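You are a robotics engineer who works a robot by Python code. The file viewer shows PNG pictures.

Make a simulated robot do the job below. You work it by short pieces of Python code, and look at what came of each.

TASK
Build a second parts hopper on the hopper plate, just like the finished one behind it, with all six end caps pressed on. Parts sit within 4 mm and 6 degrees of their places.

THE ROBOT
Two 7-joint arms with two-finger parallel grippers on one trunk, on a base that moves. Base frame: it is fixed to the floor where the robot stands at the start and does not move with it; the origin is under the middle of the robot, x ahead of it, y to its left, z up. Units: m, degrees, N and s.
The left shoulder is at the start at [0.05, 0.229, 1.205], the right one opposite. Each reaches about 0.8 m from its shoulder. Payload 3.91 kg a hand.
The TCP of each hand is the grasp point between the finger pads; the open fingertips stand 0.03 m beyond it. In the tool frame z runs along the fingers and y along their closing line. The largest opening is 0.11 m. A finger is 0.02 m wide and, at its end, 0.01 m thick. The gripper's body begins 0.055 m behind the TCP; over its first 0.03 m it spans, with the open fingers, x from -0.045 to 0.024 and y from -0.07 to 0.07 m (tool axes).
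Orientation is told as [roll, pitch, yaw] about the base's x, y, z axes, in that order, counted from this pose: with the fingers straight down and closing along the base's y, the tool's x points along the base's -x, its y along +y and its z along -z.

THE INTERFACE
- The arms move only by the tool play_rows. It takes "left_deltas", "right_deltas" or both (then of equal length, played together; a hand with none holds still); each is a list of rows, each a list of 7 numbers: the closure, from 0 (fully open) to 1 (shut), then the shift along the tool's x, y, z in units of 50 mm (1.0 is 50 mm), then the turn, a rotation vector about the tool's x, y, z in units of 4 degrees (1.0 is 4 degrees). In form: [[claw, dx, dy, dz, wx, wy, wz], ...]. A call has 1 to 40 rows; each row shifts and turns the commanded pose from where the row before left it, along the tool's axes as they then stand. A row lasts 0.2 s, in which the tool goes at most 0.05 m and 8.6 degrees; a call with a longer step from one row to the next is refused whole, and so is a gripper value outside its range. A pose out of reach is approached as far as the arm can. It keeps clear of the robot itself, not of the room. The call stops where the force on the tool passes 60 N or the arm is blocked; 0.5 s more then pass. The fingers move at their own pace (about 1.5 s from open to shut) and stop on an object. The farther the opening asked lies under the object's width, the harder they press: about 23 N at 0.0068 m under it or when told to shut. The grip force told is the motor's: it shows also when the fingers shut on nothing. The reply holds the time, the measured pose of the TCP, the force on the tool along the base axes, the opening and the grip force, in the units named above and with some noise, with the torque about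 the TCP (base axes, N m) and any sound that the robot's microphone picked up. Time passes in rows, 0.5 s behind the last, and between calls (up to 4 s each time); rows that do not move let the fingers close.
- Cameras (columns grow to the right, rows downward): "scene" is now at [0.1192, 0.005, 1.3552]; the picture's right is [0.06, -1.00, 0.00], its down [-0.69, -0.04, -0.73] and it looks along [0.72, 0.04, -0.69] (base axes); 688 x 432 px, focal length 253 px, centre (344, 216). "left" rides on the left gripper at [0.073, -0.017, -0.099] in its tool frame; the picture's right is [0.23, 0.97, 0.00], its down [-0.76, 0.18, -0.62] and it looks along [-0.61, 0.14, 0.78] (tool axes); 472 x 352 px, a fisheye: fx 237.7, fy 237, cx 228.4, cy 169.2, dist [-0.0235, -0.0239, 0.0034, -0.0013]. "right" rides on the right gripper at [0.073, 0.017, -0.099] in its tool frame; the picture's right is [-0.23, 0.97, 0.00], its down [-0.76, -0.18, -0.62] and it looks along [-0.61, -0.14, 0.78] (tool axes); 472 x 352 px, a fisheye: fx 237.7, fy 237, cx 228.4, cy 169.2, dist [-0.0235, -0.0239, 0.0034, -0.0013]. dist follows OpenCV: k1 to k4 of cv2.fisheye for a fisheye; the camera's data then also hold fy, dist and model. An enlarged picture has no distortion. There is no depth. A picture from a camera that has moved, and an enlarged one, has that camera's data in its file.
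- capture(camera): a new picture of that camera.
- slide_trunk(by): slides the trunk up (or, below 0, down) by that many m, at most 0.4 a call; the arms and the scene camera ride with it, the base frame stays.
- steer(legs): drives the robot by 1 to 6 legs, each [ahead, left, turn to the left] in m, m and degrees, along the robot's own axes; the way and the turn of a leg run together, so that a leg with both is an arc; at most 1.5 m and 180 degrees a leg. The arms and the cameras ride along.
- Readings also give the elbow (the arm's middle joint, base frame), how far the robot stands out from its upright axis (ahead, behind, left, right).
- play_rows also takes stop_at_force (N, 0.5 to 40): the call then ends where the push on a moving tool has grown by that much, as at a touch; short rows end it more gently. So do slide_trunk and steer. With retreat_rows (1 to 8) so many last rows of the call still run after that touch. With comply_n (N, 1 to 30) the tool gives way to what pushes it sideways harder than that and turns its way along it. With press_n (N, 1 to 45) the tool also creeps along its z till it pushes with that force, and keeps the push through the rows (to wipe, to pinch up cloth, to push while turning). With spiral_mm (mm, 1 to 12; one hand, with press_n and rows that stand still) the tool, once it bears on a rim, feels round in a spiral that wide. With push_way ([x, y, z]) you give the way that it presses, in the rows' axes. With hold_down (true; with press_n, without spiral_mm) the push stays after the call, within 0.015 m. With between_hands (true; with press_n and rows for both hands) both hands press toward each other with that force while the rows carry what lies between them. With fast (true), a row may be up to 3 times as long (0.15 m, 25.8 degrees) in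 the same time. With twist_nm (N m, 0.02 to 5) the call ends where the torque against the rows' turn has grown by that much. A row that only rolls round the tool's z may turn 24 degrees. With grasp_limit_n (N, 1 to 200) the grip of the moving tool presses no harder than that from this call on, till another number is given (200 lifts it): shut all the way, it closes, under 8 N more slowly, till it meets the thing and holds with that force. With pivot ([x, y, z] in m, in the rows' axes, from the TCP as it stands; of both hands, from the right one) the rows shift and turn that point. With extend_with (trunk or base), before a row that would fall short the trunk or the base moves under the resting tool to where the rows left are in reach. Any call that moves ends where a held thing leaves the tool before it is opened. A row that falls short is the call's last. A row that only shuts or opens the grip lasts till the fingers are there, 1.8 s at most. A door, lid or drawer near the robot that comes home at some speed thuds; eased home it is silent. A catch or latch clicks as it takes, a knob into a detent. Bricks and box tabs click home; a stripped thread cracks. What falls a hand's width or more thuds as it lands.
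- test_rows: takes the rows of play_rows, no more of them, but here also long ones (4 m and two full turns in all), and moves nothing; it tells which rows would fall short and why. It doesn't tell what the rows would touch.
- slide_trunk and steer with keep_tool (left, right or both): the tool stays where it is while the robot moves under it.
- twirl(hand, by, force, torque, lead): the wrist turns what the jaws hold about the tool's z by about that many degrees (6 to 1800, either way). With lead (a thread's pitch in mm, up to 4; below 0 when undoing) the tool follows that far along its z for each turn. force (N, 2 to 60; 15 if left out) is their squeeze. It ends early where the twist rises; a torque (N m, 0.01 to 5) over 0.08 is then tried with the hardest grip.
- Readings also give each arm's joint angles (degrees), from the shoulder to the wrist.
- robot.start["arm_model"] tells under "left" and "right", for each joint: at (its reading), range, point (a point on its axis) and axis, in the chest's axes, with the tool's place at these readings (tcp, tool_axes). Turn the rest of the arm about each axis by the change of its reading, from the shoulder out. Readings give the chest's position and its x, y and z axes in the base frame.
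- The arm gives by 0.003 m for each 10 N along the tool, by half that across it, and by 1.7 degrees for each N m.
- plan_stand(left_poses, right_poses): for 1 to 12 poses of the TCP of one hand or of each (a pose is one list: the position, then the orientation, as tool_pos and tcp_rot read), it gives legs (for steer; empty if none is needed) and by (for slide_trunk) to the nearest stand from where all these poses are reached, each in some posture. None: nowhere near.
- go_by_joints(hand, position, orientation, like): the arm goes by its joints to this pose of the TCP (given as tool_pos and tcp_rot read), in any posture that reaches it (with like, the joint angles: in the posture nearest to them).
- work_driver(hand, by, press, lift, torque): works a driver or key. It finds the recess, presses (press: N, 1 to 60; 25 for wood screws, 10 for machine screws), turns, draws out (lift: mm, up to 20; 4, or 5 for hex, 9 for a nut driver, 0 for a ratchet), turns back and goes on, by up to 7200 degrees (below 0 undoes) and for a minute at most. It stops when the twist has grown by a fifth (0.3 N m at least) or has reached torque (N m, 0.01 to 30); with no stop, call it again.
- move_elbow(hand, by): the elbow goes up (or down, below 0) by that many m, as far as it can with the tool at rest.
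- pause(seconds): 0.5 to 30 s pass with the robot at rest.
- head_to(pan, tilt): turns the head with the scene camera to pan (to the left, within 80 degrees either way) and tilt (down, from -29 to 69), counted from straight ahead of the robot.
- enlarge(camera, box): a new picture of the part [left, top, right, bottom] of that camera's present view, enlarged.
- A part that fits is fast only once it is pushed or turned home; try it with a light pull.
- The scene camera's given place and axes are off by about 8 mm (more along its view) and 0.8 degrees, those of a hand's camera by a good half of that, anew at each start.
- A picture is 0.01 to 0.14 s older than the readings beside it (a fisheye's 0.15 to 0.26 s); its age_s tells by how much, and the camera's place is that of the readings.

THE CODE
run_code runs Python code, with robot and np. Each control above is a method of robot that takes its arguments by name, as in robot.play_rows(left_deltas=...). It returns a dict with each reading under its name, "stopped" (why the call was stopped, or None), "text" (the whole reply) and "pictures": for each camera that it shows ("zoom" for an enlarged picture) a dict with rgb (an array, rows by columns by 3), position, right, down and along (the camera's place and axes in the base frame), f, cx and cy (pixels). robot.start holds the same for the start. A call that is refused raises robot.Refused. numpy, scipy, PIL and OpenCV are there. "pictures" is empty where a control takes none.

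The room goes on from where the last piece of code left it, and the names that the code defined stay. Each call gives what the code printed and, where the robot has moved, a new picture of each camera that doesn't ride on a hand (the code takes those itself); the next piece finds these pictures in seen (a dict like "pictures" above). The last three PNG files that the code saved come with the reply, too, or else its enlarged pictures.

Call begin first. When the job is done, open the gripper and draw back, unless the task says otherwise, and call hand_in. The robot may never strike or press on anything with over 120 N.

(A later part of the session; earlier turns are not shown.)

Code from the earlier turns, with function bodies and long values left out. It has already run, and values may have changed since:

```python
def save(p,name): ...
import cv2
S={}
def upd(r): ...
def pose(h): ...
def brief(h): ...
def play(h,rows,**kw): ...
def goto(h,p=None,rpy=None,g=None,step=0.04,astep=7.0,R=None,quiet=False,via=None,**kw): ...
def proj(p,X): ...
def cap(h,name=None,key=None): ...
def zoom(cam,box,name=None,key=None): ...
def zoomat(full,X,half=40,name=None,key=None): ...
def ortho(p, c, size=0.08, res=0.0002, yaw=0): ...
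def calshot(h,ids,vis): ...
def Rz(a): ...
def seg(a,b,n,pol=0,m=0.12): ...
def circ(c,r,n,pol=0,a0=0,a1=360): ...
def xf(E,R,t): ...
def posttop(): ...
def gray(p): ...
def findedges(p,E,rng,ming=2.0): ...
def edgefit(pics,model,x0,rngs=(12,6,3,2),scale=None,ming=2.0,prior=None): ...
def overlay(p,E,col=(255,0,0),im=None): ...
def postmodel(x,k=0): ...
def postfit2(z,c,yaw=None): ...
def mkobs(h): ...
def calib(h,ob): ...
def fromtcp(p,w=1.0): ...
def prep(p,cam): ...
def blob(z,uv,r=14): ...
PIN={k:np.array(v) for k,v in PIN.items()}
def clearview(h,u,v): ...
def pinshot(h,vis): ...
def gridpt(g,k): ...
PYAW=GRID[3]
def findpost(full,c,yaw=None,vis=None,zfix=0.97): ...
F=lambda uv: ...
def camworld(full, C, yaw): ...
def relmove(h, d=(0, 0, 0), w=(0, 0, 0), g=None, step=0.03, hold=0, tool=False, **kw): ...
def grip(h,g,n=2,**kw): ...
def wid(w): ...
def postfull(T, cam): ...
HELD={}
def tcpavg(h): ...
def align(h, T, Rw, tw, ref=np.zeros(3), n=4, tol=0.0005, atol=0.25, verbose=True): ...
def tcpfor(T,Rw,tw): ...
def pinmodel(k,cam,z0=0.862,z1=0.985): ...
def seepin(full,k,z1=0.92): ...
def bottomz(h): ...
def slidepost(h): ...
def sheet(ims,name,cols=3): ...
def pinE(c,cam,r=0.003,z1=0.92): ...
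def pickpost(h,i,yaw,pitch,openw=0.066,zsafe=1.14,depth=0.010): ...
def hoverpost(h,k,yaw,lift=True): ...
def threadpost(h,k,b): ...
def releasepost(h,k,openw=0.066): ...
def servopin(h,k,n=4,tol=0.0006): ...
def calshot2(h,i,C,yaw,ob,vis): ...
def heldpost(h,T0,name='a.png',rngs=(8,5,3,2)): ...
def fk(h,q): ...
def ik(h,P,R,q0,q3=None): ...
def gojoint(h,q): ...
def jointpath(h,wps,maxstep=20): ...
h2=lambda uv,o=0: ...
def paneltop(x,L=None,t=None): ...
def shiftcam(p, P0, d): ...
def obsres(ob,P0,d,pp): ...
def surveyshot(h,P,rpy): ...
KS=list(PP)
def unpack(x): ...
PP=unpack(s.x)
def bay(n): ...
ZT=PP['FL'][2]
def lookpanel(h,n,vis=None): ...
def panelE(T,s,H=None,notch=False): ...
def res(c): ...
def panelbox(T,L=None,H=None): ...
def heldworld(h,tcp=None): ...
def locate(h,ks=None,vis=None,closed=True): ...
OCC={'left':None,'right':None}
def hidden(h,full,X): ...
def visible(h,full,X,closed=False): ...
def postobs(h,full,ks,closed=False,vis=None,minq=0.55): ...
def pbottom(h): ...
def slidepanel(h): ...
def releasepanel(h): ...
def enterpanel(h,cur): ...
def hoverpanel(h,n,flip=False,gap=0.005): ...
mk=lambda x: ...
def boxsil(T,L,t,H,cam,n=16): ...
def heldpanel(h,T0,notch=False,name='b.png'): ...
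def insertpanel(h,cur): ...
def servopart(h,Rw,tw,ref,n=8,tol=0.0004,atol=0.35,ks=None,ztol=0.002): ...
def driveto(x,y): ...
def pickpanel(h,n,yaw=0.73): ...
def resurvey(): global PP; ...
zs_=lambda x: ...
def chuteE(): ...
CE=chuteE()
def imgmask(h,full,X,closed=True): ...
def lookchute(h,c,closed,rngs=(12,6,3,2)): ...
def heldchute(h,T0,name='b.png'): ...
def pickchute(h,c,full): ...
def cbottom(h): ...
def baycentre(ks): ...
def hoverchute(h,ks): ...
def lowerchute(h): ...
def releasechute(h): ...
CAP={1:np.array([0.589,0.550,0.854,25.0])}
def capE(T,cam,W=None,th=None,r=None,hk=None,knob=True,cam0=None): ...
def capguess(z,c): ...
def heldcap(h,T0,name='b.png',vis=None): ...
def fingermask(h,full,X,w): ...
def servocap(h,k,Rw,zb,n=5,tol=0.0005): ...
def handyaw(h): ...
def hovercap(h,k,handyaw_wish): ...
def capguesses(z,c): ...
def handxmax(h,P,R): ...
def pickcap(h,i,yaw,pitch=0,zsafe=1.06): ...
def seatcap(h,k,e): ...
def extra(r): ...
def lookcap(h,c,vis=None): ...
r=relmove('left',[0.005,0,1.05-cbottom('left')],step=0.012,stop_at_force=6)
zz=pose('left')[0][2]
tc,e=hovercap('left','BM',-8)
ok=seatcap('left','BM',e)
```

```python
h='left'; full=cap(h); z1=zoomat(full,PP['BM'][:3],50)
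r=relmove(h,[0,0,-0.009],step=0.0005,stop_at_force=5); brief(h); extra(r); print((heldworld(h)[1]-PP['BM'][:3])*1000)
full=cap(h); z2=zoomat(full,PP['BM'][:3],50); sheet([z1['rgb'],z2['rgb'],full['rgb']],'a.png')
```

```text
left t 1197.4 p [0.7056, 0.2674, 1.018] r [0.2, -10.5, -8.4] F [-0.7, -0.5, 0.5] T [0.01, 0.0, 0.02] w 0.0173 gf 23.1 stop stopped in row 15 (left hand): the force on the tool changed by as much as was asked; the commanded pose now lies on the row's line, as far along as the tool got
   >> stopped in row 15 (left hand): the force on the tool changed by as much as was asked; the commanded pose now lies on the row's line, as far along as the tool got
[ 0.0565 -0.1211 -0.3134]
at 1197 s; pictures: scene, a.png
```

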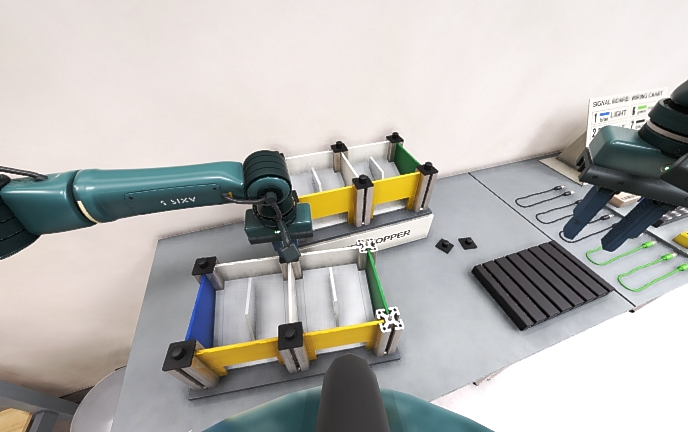

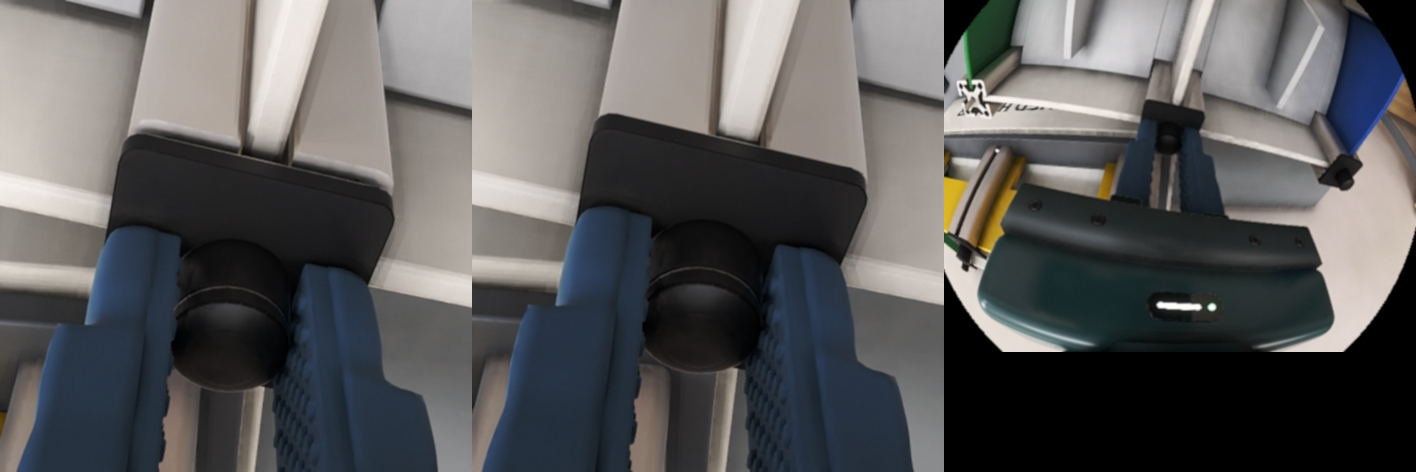

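```python
def presscap(h,k):
    way=[float(v) for v in pose(h)[1].T@[0,0,-1]]
    r=play(h,[[1,0,0,0,0,0,0]]*8,press_n=20,push_way=way); brief(h); extra(r); snap='snap' in r['text']; print('  cap rel post',(heldworld(h)[1]-PP[k][:3])*1000)
    z0=S[h+'_tool_pos'][2]; log=[]
    for i in range(14):
        fz=S[h+'_contact_force'][2]
        if fz<-2.5: break
        r=relmove(h,[0,0,0.002 if fz>9 else 0.0007],hold=2); log.append((S[h+'_tool_pos'][2],S[h+'_contact_force'][2])); extra(r)
        if S[h+'_tool_pos'][2]>z0+0.003: break
    print('  pull',log)
    held=S[h+'_tool_pos'][2]<z0+0.002 and S[h+'_contact_force'][2]<-2
    relmove(h,[0,0,-0.0008],hold=1)
    if not(snap and held): return False
    grip(h,wid(0.034),1); OCC[h]=None
    relmove(h,[0,0,0.06],step=0.015,hold=2)
    full=cap(h); save(zoomat(full,PP[k][:3],55),'c.png')
    return True
def seatcap(h,k,e):
    r=relmove(h,[0.5*e[0],0.5*e[1],-0.008],step=0.002,stop_at_force=4); assert not r['stopped']
    r=relmove(h,[0,0,-0.022],step=0.0007,stop_at_force=4); brief(h); d=heldworld(h)[1]-PP[k][:3]; print('  cap rel post',d*1000)
    if d[2]>0.003 or not r['stopped']: return False
    return presscap(h,k)
ok=presscap('left','BM'); print(ok); assert ok
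relmove('left',[-0.05,0.03,0.06]); goto('left',[0.56,0.44,1.22],[0,0,40],g=0,quiet=True)
r=upd(robot.steer(legs=[[0,0,18.3],[-0.06,0,0]])); print(r['stopped'],S['chest position'],S['robot x, y, heading']); assert not r['stopped']
driveto(0.18,0.08); brief('left'); brief('right')
```

```text
left t 1199.2 p [0.7056, 0.2672, 1.0172] r [0.1, -10.8, -8.3] F [-1.0, 4.3, 18.7] T [0.1, 0.01, 0.01] w 0.0173 gf 22.9 stop None
   >> heard: snap
  cap rel post [ 0.2354 -0.4044 -1.0931]
  pull [(1.0172, 15.2), (1.0172, 10.8), (1.0173, 6.9), (1.0174, 4.7), (1.0174, 6.2), (1.0175, 4.3), (1.0175, 2.6), (1.0175, 2.3), (1.0175, -0.3), (1.0175, 0.7), (1.0176, -2.2), (1.0176, -3.7)]
left t 1208.8 p [0.7055, 0.2685, 1.0181] r [0.1, -10.2, -8.5] F [0.0, 0.5, 0.3] T [-0.02, 0.02, -0.02] w 0.0341 gf 0.1 stop None
True
None [0.1752, 0.2983, 1.2788] [0.1767, 0.3007, -0.0]
drive [0.1777, 0.0825, 1.2792] [0.1792, 0.0808, -0.1] None
left t 1218.5 p [0.4429, 0.3164, 1.2206] r [-0.1, 0.1, 58.3] F [-0.2, 0.4, 0.5] T [0.0, 0.0, 0.0] w 0.1095 gf 0.1 stop None
right t 1218.5 p [0.5193, -0.2269, 1.2014] r [0.1, -0.1, -29.8] F [0.8, 1.0, 1.1] T [0.01, -0.04, -0.02] w 0.0298 gf 0.1 stop None
at 1218 s; pictures: scene, c.png
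```

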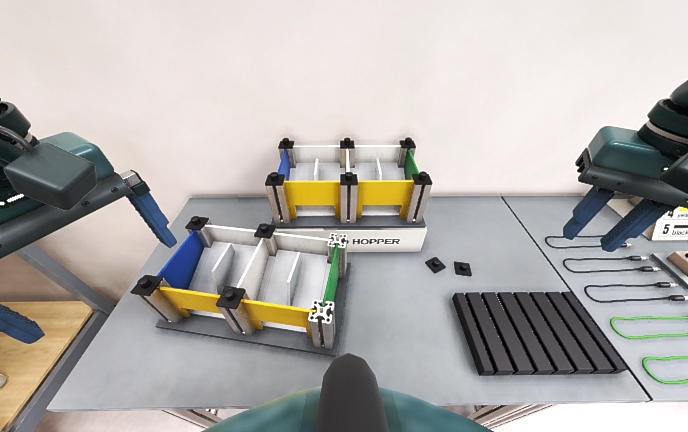

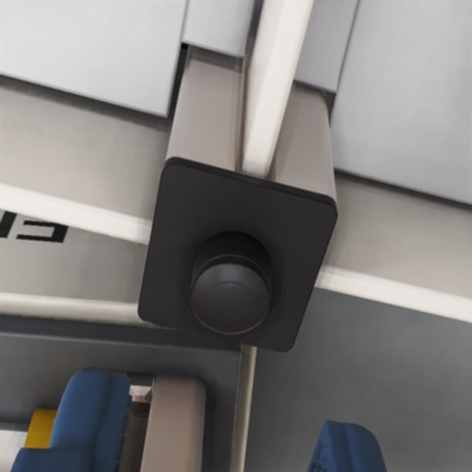

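```python
goto('left',[0.44,0.48,1.22],[0,0,58],quiet=True)
goto('right',[0.66,-0.20,1.10],[0,-10,0],g=wid(0.03),quiet=True); relmove('right',hold=3)
vis=[]
for i in (5,6):
    c,full,q=lookcap('right',CAP[i],vis); assert q['inl']>0.5; CAP[i]=c
z=zoomat(full,[0.73,-0.16,0.85],70); print('pedestal corner check'); sheet(vis[1::2]+[full['rgb'],ortho(z,[0.72,-0.17,0.85],0.2,0.0005)],'d.png',4)
pickcap('right',6,0,pitch=-10,zsafe=1.06)
r=relmove('right',[-0.03,0,1.05-cbottom('right')],step=0.02); assert not r['stopped']
zz=pose('right')[0][2]
goto('right',[0.65,0.06,zz],step=0.025,quiet=True)
tc,e=hovercap('right','BR',-8)
```

```text
cap [ 0.7104 -0.162  27.998 ] {'inl': 0.89, 'med': 0.16}
  cap [ 0.6979 -0.2311 -9.3864] {'inl': 0.91, 'med': 0.3}
pedestal corner check
hand reaches x 0.7324176972270982
every row is in reach
every row is in reach
  cap [ 0.6978 -0.2323 -9.3833] {'inl': 0.84, 'med': 0.25}
  e [ 0.8964 -1.9992]
  e [-1.2452  0.8234]
  touch [0.693, -0.2326, 0.8854]
right t 1241.7 p [0.6936, -0.2318, 0.8853] r [0.4, -10.2, -0.2] F [-1.1, 0.2, 0.1] T [-0.04, -0.02, -0.01] w 0.017 gf 22.8 stop None
right t 1244.1 p [0.6932, -0.2322, 0.9158] r [0.4, -10.2, -0.2] F [0.3, 0.4, 0.7] T [0.03, 0.0, 0.03] w 0.017 gf 22.5 stop None
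held cap: bottom centre in tool mm [ 1.0966  0.3276 35.408 ] axis in tool deg [-9.2297  0.5202] dev [ 0.037  -0.9141 -1.3568] {'inl': 0.89, 'med': 0.11}
[0.6798 0.0972 1.0625] [ 0.5271 -9.2701  2.3056] every row is in reach
  e [0.95 1.05 0.75] deg [ 0.24 -0.21  0.24] post dev [-0.01 -0.78] {'inl': 0.85, 'med': 0.22} 80
  e [-0.07  0.12  0.98] deg [ 0.23 -0.11  0.22] post dev [-0.36 -0.66] {'inl': 0.86, 'med': 0.23} 80
  e [ -0.07   0.12 -20.02] deg [ 0.23 -0.11  0.22] post dev [-0.35 -0.66] {'inl': 0.89, 'med': 0.22} 80
  e [-0.12  0.27  0.79] deg [ 0.18 -0.2   0.21] post dev [-0.05  1.06] {'inl': 0.88, 'med': 0.38} 56
at 1254 s; pictures: scene, d.png, b.png, a.png
```

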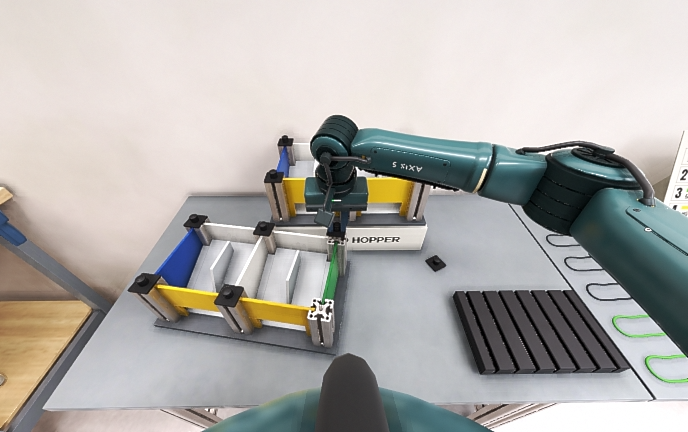

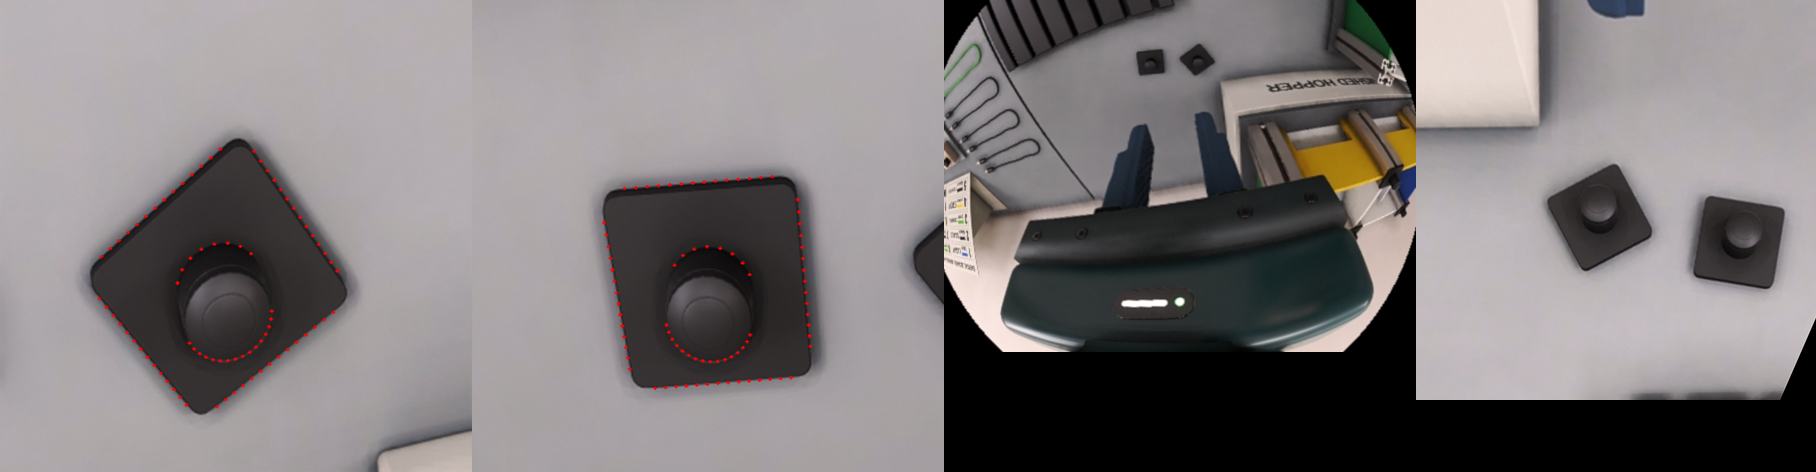

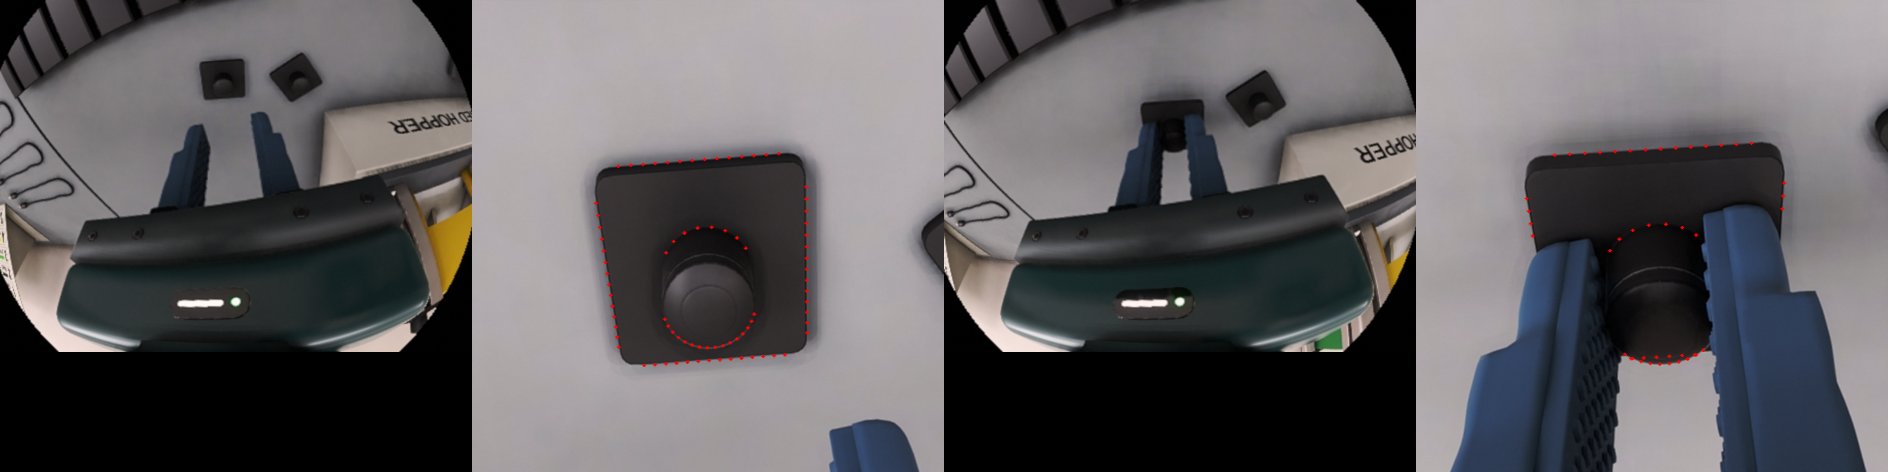

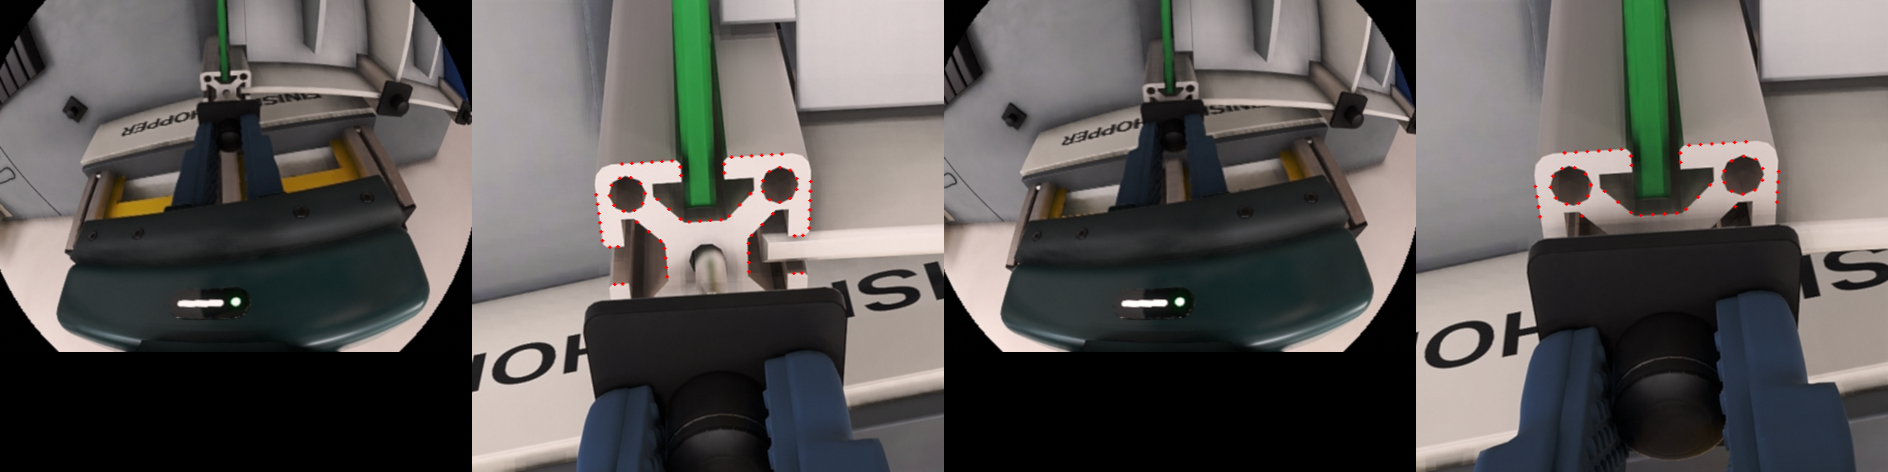

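```python
ok=seatcap('right','BR',e); print(ok); assert ok
relmove('right',[-0.04,-0.02,0.03]); goto('right',[0.64,-0.16,1.10],[0,-15,0],quiet=True)
pickcap('right',5,0,pitch=-15,zsafe=1.06)
r=relmove('right',[-0.05,0,1.05-cbottom('right')],step=0.02); assert not r['stopped']
zz=pose('right')[0][2]
goto('right',[0.56,0.03,zz],[0,-15,-36],step=0.025,quiet=True)
tc,e=hovercap('right','FR',-40)
```

```text
right t 1260.9 p [0.6791, 0.0978, 1.0188] r [0.3, -9.1, 2.1] F [0.3, 0.2, 0.3] T [-0.02, -0.03, 0.0] w 0.017 gf 23.4 stop stopped in row 28 (right hand): the force on the tool changed by as much as was asked; the commanded pose now lies on the row's line, as far along as the tool got
  cap rel post [0.4404 0.6233 1.4481]
right t 1262.6 p [0.6797, 0.0965, 1.0176] r [0.5, -9.6, 2.3] F [-2.4, -0.3, 19.9] T [-0.09, 0.0, 0.09] w 0.017 gf 22.6 stop None
   >> heard: snap
  cap rel post [ 1.3389 -0.5252  0.2908]
  pull [(1.0177, 15.8), (1.0177, 12.0), (1.0177, 9.0), (1.0177, 7.0), (1.0177, 7.1), (1.0179, 5.0), (1.0179, 4.0), (1.0179, 1.3), (1.0179, 1.9), (1.0179, 0.1), (1.0179, -1.3), (1.0179, -1.8), (1.0179, -3.6)]
right t 1273.7 p [0.6798, 0.0967, 1.018] r [0.6, -9.1, 2.2] F [0.0, -0.3, 1.0] T [0.0, 0.02, 0.01] w 0.0338 gf 0.1 stop None
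True
hand reaches x 0.7366962191103937
every row is in reach
every row is in reach
  cap [ 0.711  -0.1634 27.9464] {'inl': 0.85, 'med': 0.38}
  e [ 1.8498 -0.6107]
  e [0.0931 0.1047]
  touch [0.7031, -0.1629, 0.8849]
Traceback (most recent call last):
  File "code110", line 4, in <module>
    pickcap('right',5,0,pitch=-15,zsafe=1.06)
    ~~~~~~~^^^^^^^^^^^^^^^^^^^^^^^^^^^^^^^^^^
  File "code102", line 24, in pickcap
    r=relmove(h,[0,0,-0.009],step=0.0006,stop_at_force=2.5); print('  touch',S[h+'_tool_pos']); assert r['stopped']
                                                                                                       ~^^^^^^^^^^^
AssertionError
at 1296 s; pictures: scene, c.png, b.png
```

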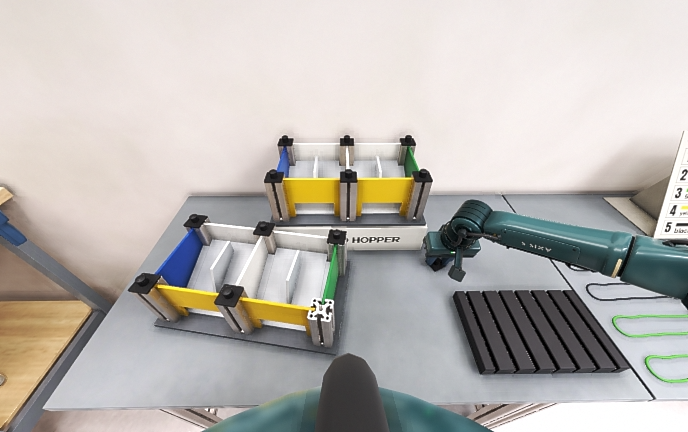

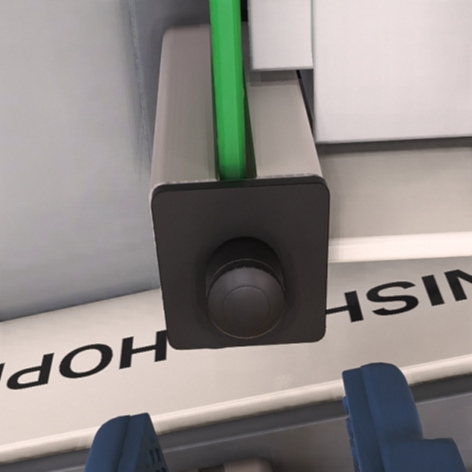

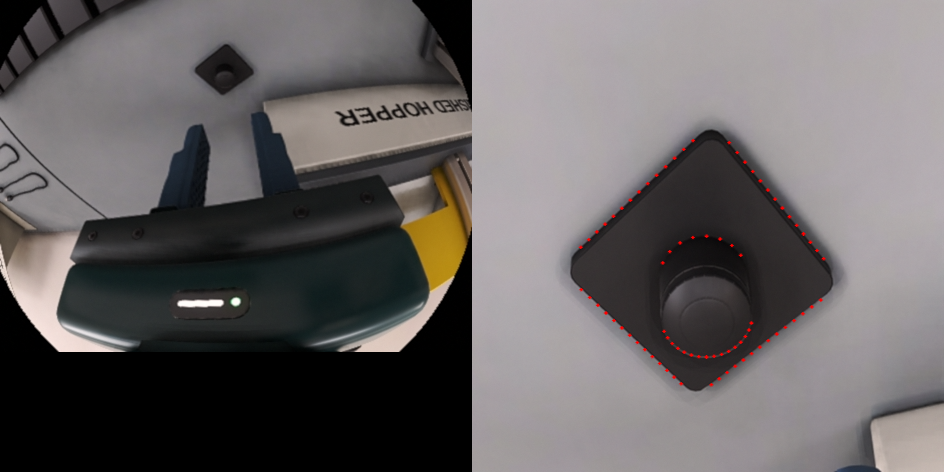

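```python
h='right'; upd(robot.pause(seconds=0.8)); brief(h)
for i in range(5):
    if S[h+'_contact_force'][2]<1.0: break
    relmove(h,[0,0,0.0006],hold=3); brief(h)
relmove(h,[0,0,0.0007],hold=1)
c=CAP[5]
grip(h,1.0,1); upd(robot.pause(seconds=0.5)); brief(h)
P,Rt=cap(h)['tcp']; T0=(Rt.T@Rz(c[3]),Rt.T@(c[:3]-P))
relmove(h,[0,0,0.03],step=0.006,hold=3); brief(h)
HELD[h]=heldcap(h,T0)
r=relmove('right',[-0.05,0,1.05-cbottom('right')],step=0.02); assert not r['stopped']
zz=pose('right')[0][2]
goto('right',[0.56,0.03,zz],[0,-15,-36],step=0.025,quiet=True)
tc,e=hovercap('right','FR',-40)
```

```text
right t 1297.2 p [0.7031, -0.1629, 0.8849] r [-0.1, -15.3, 0.3] F [1.1, -0.1, 2.9] T [0.04, 0.0, -0.01] w 0.0297 gf 0.1 stop None
right t 1298.1 p [0.7031, -0.1629, 0.8849] r [-0.1, -15.3, 0.3] F [0.8, -0.2, 2.9] T [-0.01, 0.0, -0.01] w 0.0297 gf 0.2 stop None
right t 1299.0 p [0.7029, -0.1628, 0.8849] r [0.0, -15.1, 0.2] F [0.3, 0.2, 0.5] T [0.0, 0.02, -0.02] w 0.0297 gf 0.0 stop None
right t 1300.6 p [0.7043, -0.1628, 0.8868] r [-0.1, -15.1, 0.2] F [0.4, 0.3, -1.0] T [0.02, 0.02, -0.05] w 0.0169 gf 22.7 stop None
right t 1301.1 p [0.7043, -0.1628, 0.8868] r [-0.1, -15.1, 0.2] F [-0.2, 0.8, -0.1] T [-0.01, -0.04, 0.01] w 0.0169 gf 22.9 stop None
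right t 1303.0 p [0.7045, -0.1638, 0.9144] r [-0.1, -15.1, 0.2] F [-0.1, -0.2, -0.1] T [0.0, 0.03, -0.01] w 0.0169 gf 23.2 stop None
held cap: bottom centre in tool mm [ 2.9715  0.3839 35.9706] axis in tool deg [-15.1604  -0.1353] dev [ 0.1399  0.1102 -0.1048] {'inl': 0.87, 'med': 0.1}
[0.5104 0.1263 1.0629] [ -0.1404 -15.3431 -35.3697] every row is in reach
  e [ 0.79 -1.64  1.04] deg [-0.15 -0.12 -0.  ] post dev [-0.46  1.29] {'inl': 0.83, 'med': 0.18} 101
  e [-0.3  -0.67  0.73] deg [-0.07 -0.19  0.02] post dev [ 0.39 -0.15] {'inl': 0.88, 'med': 0.18} 104
  e [ -0.3   -0.67 -20.27] deg [-0.07 -0.19  0.02] post dev [ 0.39 -0.16] {'inl': 0.86, 'med': 0.16} 104
  e [-0.65  0.36  1.42] deg [-0.09 -0.13  0.07] post dev [-0.2  -0.46] {'inl': 0.91, 'med': 0.21} 74
  e [-0.61  0.41 -0.1 ] deg [-0.03 -0.18  0.06] post dev [-0.25  0.33] {'inl': 0.82, 'med': 0.15} 78
  e [ 0.56  0.22 -0.69] deg [-0.05 -0.16  0.04] post dev [0.73 0.27] {'inl': 0.85, 'med': 0.15} 78
  e [-0.3   0.05 -0.8 ] deg [-0.08 -0.16  0.02] post dev [ 0.14 -0.43] {'inl': 0.84, 'med': 0.14} 79
at 1314 s; pictures: scene, b.png, a.png
```

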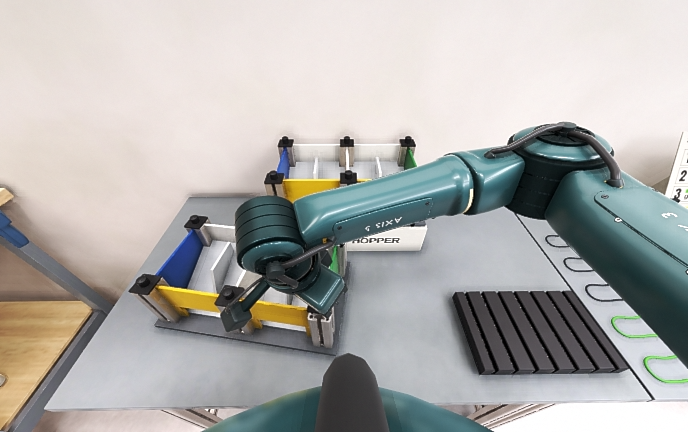

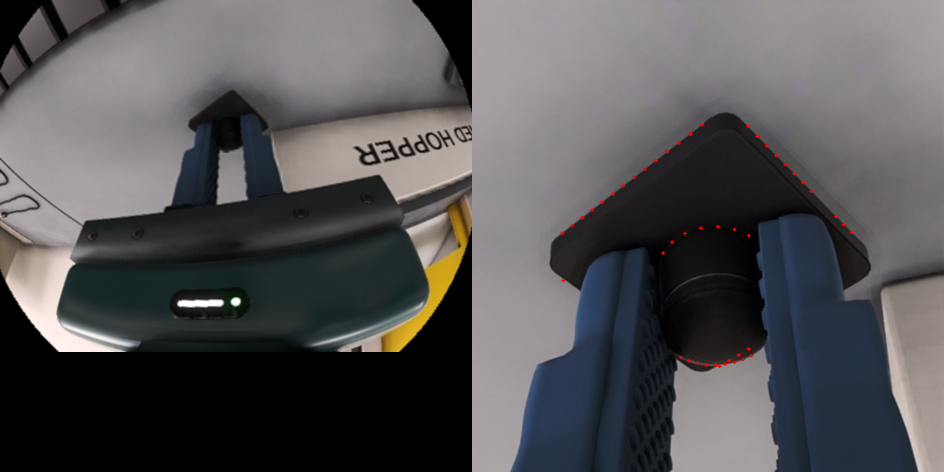

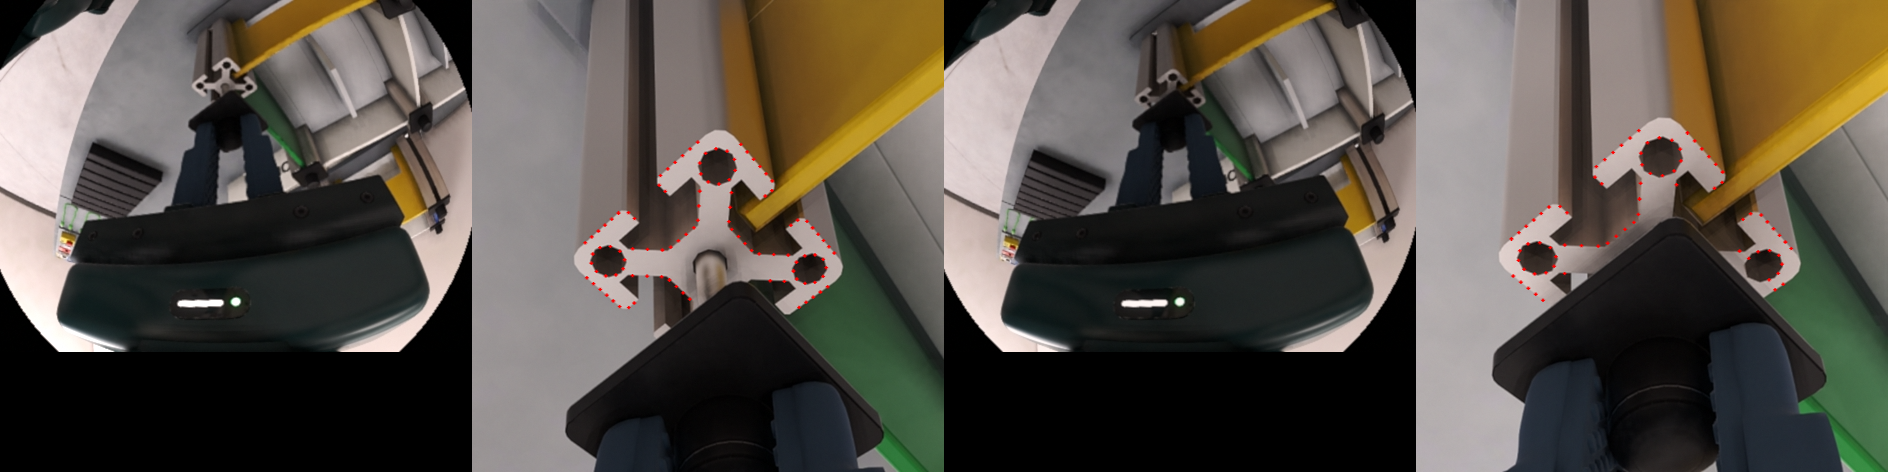

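```python
ok=seatcap('right','FR',e); print(ok); assert ok
relmove('right',[0.02,0,0.08])
goto('right',[0.57,0.20,1.22],[0,0,-8.4],g=0); relmove('right',hold=4)
full=cap('right'); z=zoomat(full,[0.625,0.26,0.95],120)
ims=[]
for k in KS:
    u,v=proj(full,PP[k][:3])[0]; zz=zoomat(full,PP[k][:3]+[0,0,0.003],32); c0=Rz(PYAW).T@(zz['position']-PP[k][:3])
    f=lambda x:capE((Rz(x[2]),np.array([x[0],x[1],x[3]])),None,cam0=c0)
    x,q=edgefit([zz],lambda x,_:f(x),[*PIN[k][:2],PYAW,ZT],rngs=(10,5,2),ming=1.0,prior=lambda x:np.array([(x[3]-ZT)/0.0005]))
    print(k,'cap off pin mm',np.round((x[:2]-PIN[k][:2])*1000,1),'yaw off',round(x[2]-PYAW,2),'z',round(x[3],4),q); ims.append(cv2.resize(overlay(zz,f(x)),(314,314)))
sheet(ims,'a.png',6); sheet([full['rgb'],ortho(z,[0.625,0.279,0.98],0.42,0.0006,PYAW)],'b.png')
```

```text
right t 1321.6 p [0.5115, 0.126, 1.0192] r [-0.2, -15.2, -35.4] F [-0.2, 1.3, 0.5] T [-0.01, 0.04, 0.01] w 0.0169 gf 22.9 stop stopped in row 27 (right hand): the force on the tool changed by as much as was asked; the commanded pose now lies on the row's line, as far along as the tool got
  cap rel post [ 1.6366 -1.0807  1.4893]
right t 1323.3 p [0.5109, 0.1265, 1.0172] r [0.0, -15.6, -35.4] F [-0.6, -1.7, 19.1] T [-0.13, -0.06, 0.03] w 0.0169 gf 22.8 stop None
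   >> heard: snap
  cap rel post [ 1.3109 -0.6217 -0.463 ]
  pull [(1.0173, 14.0), (1.0173, 8.4), (1.0175, 7.2), (1.0175, 6.5), (1.0176, 4.1), (1.0176, 1.2), (1.0176, 1.0), (1.0176, -0.2), (1.0176, -1.2), (1.0176, -3.2)]
right t 1331.8 p [0.5108, 0.1266, 1.0176] r [-0.3, -15.0, -35.2] F [0.4, -0.1, 0.7] T [0.0, 0.03, 0.02] w 0.0339 gf 0.1 stop None
True
right t 1335.8 p [0.5705, 0.1993, 1.2187] r [-0.1, -0.2, -8.1] F [0.0, 0.1, 0.1] T [0.01, 0.01, -0.01] w 0.1099 gf 0.1 stop None
FL cap off pin mm [-0.2 -0.4] yaw off -0.27 z 0.9823 {'inl': 0.76, 'med': 0.19}
FM cap off pin mm [-0.3  0.2] yaw off -0.75 z 0.9819 {'inl': 0.94, 'med': 0.09}
FR cap off pin mm [-0.6  0.3] yaw off 0.53 z 0.9812 {'inl': 0.74, 'med': 0.11}
BL cap off pin mm [0.7 0.4] yaw off -0.55 z 0.9804 {'inl': 0.7, 'med': 0.14}
BM cap off pin mm [0.4 0.1] yaw off -0.4 z 0.9806 {'inl': 0.74, 'med': 0.18}
BR cap off pin mm [-0.1 -0.3] yaw off -0.07 z 0.9804 {'inl': 0.78, 'med': 0.15}
at 1337 s; pictures: scene, c.png, a.png, b.png
```

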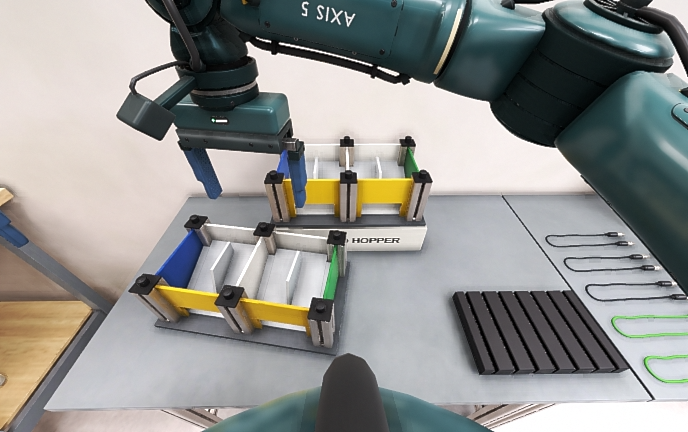

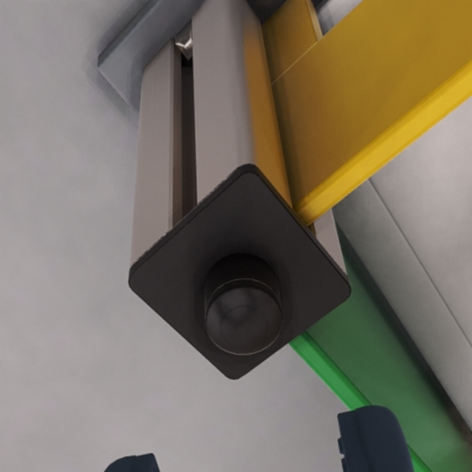

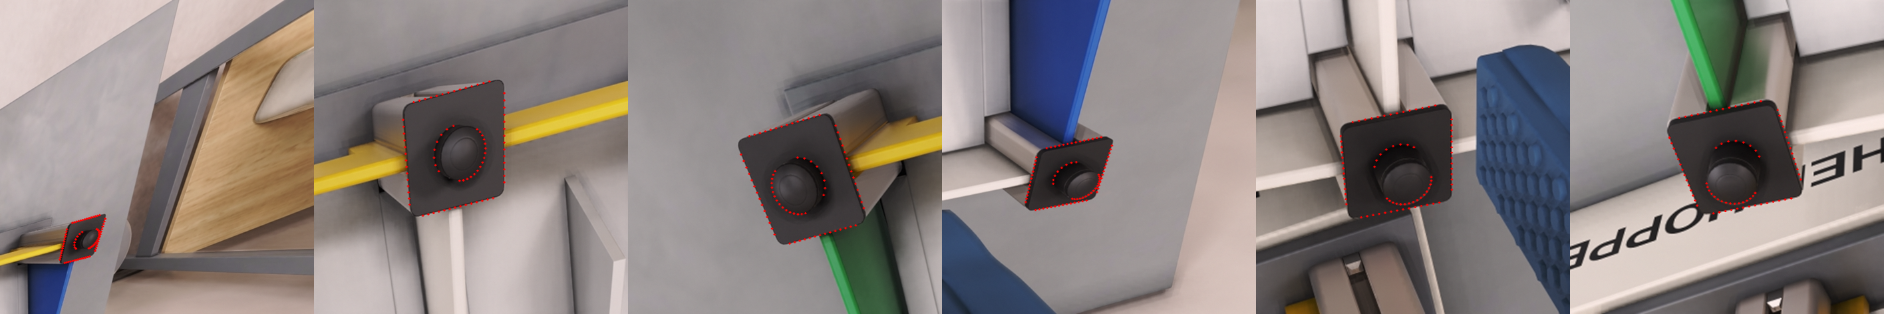

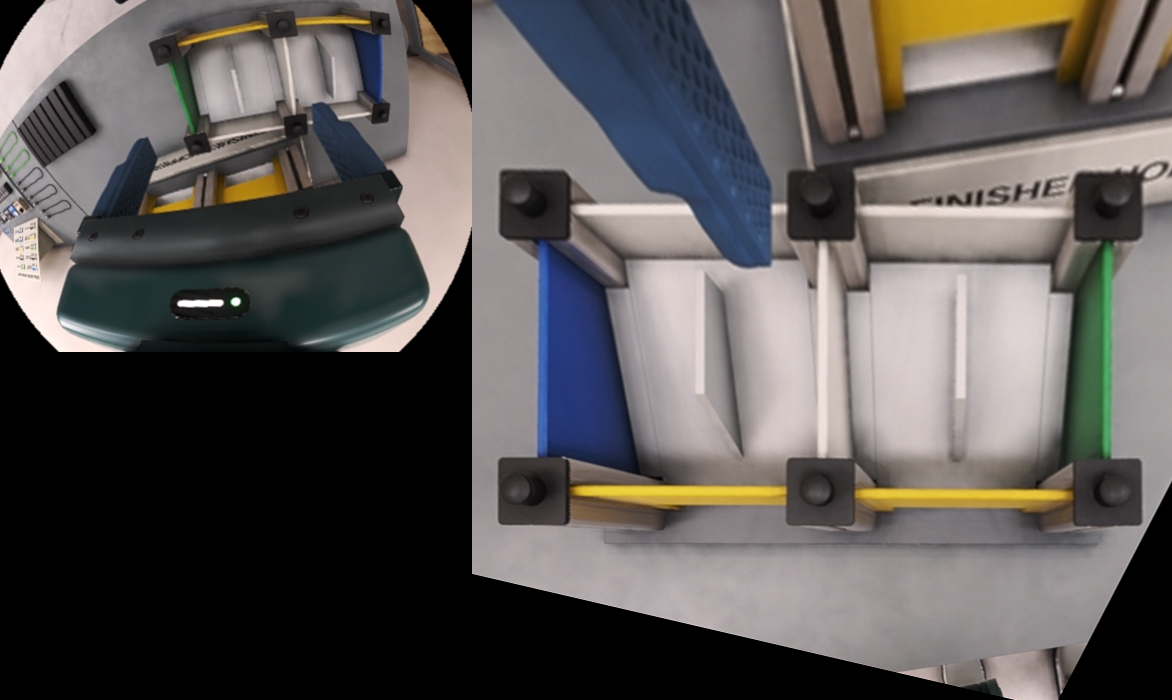

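```python
for ks in (['FM','FR','BM','BR'],['FM','FL','BM','BL']):
    c=np.mean([PIN[k] for k in ks],0); c[2]=0.862; zz=zoomat(full,c+Rz(PYAW)@[0.02,0,0.091],45)
    x,q=edgefit([zz],lambda x,_:xf(CE[-23:],Rz(x[2]),np.array([x[0],x[1],0.862])),[c[0],c[1],PYAW],rngs=(10,5,2),ming=2,prior=lambda x:(x[:2]-c[:2])/0.005)
    print('chute off mm',np.round((x[:2]-c[:2])*1000,1),'yaw off',round(x[2]-PYAW,2),q)
goto('right',[0.46,-0.30,1.22],[0,0,-30],g=0,quiet=True)
driveto(0.02,0.16); brief('left'); brief('right')
upd(robot.head_to(pan=5,tilt=40)); sc=cap('scene')
zoomat(sc,[0.72,0.2,0.96],95,'a.png');
```

```text
chute off mm [-1.5  1.1] yaw off -0.36 {'inl': 0.7, 'med': 0.04}
chute off mm [ 1.  -0.6] yaw off -0.17 {'inl': 1.0, 'med': 0.31}
drive [0.0223, 0.1592, 1.274] [0.0238, 0.157, -0.2] None
left t 1341.9 p [0.2844, 0.558, 1.2217] r [-0.1, 0.1, 57.8] F [-0.2, 0.6, 0.0] T [0.0, 0.01, -0.02] w 0.1095 gf 0.0 stop None
right t 1341.9 p [0.3028, -0.2229, 1.2212] r [0.1, 0.2, -30.1] F [-0.6, 0.3, 0.9] T [0.03, 0.02, 0.01] w 0.1099 gf 0.1 stop None
at 1343 s; pictures: scene, a.png
```

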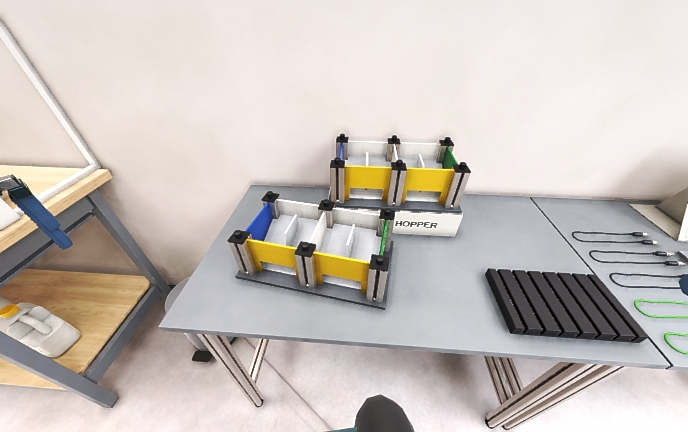

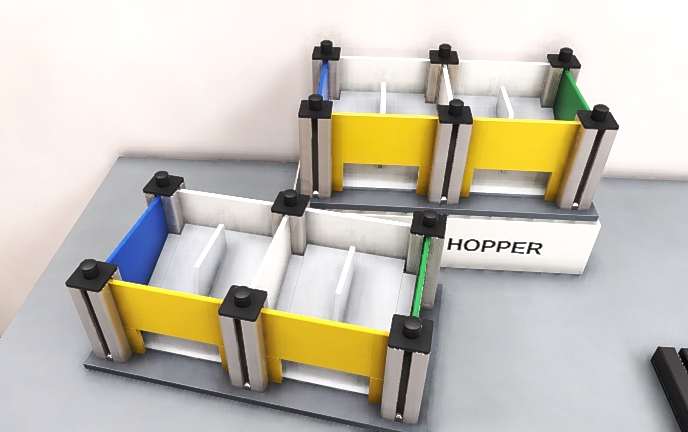

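Request:
hand_in()

```text
Handed in.
```

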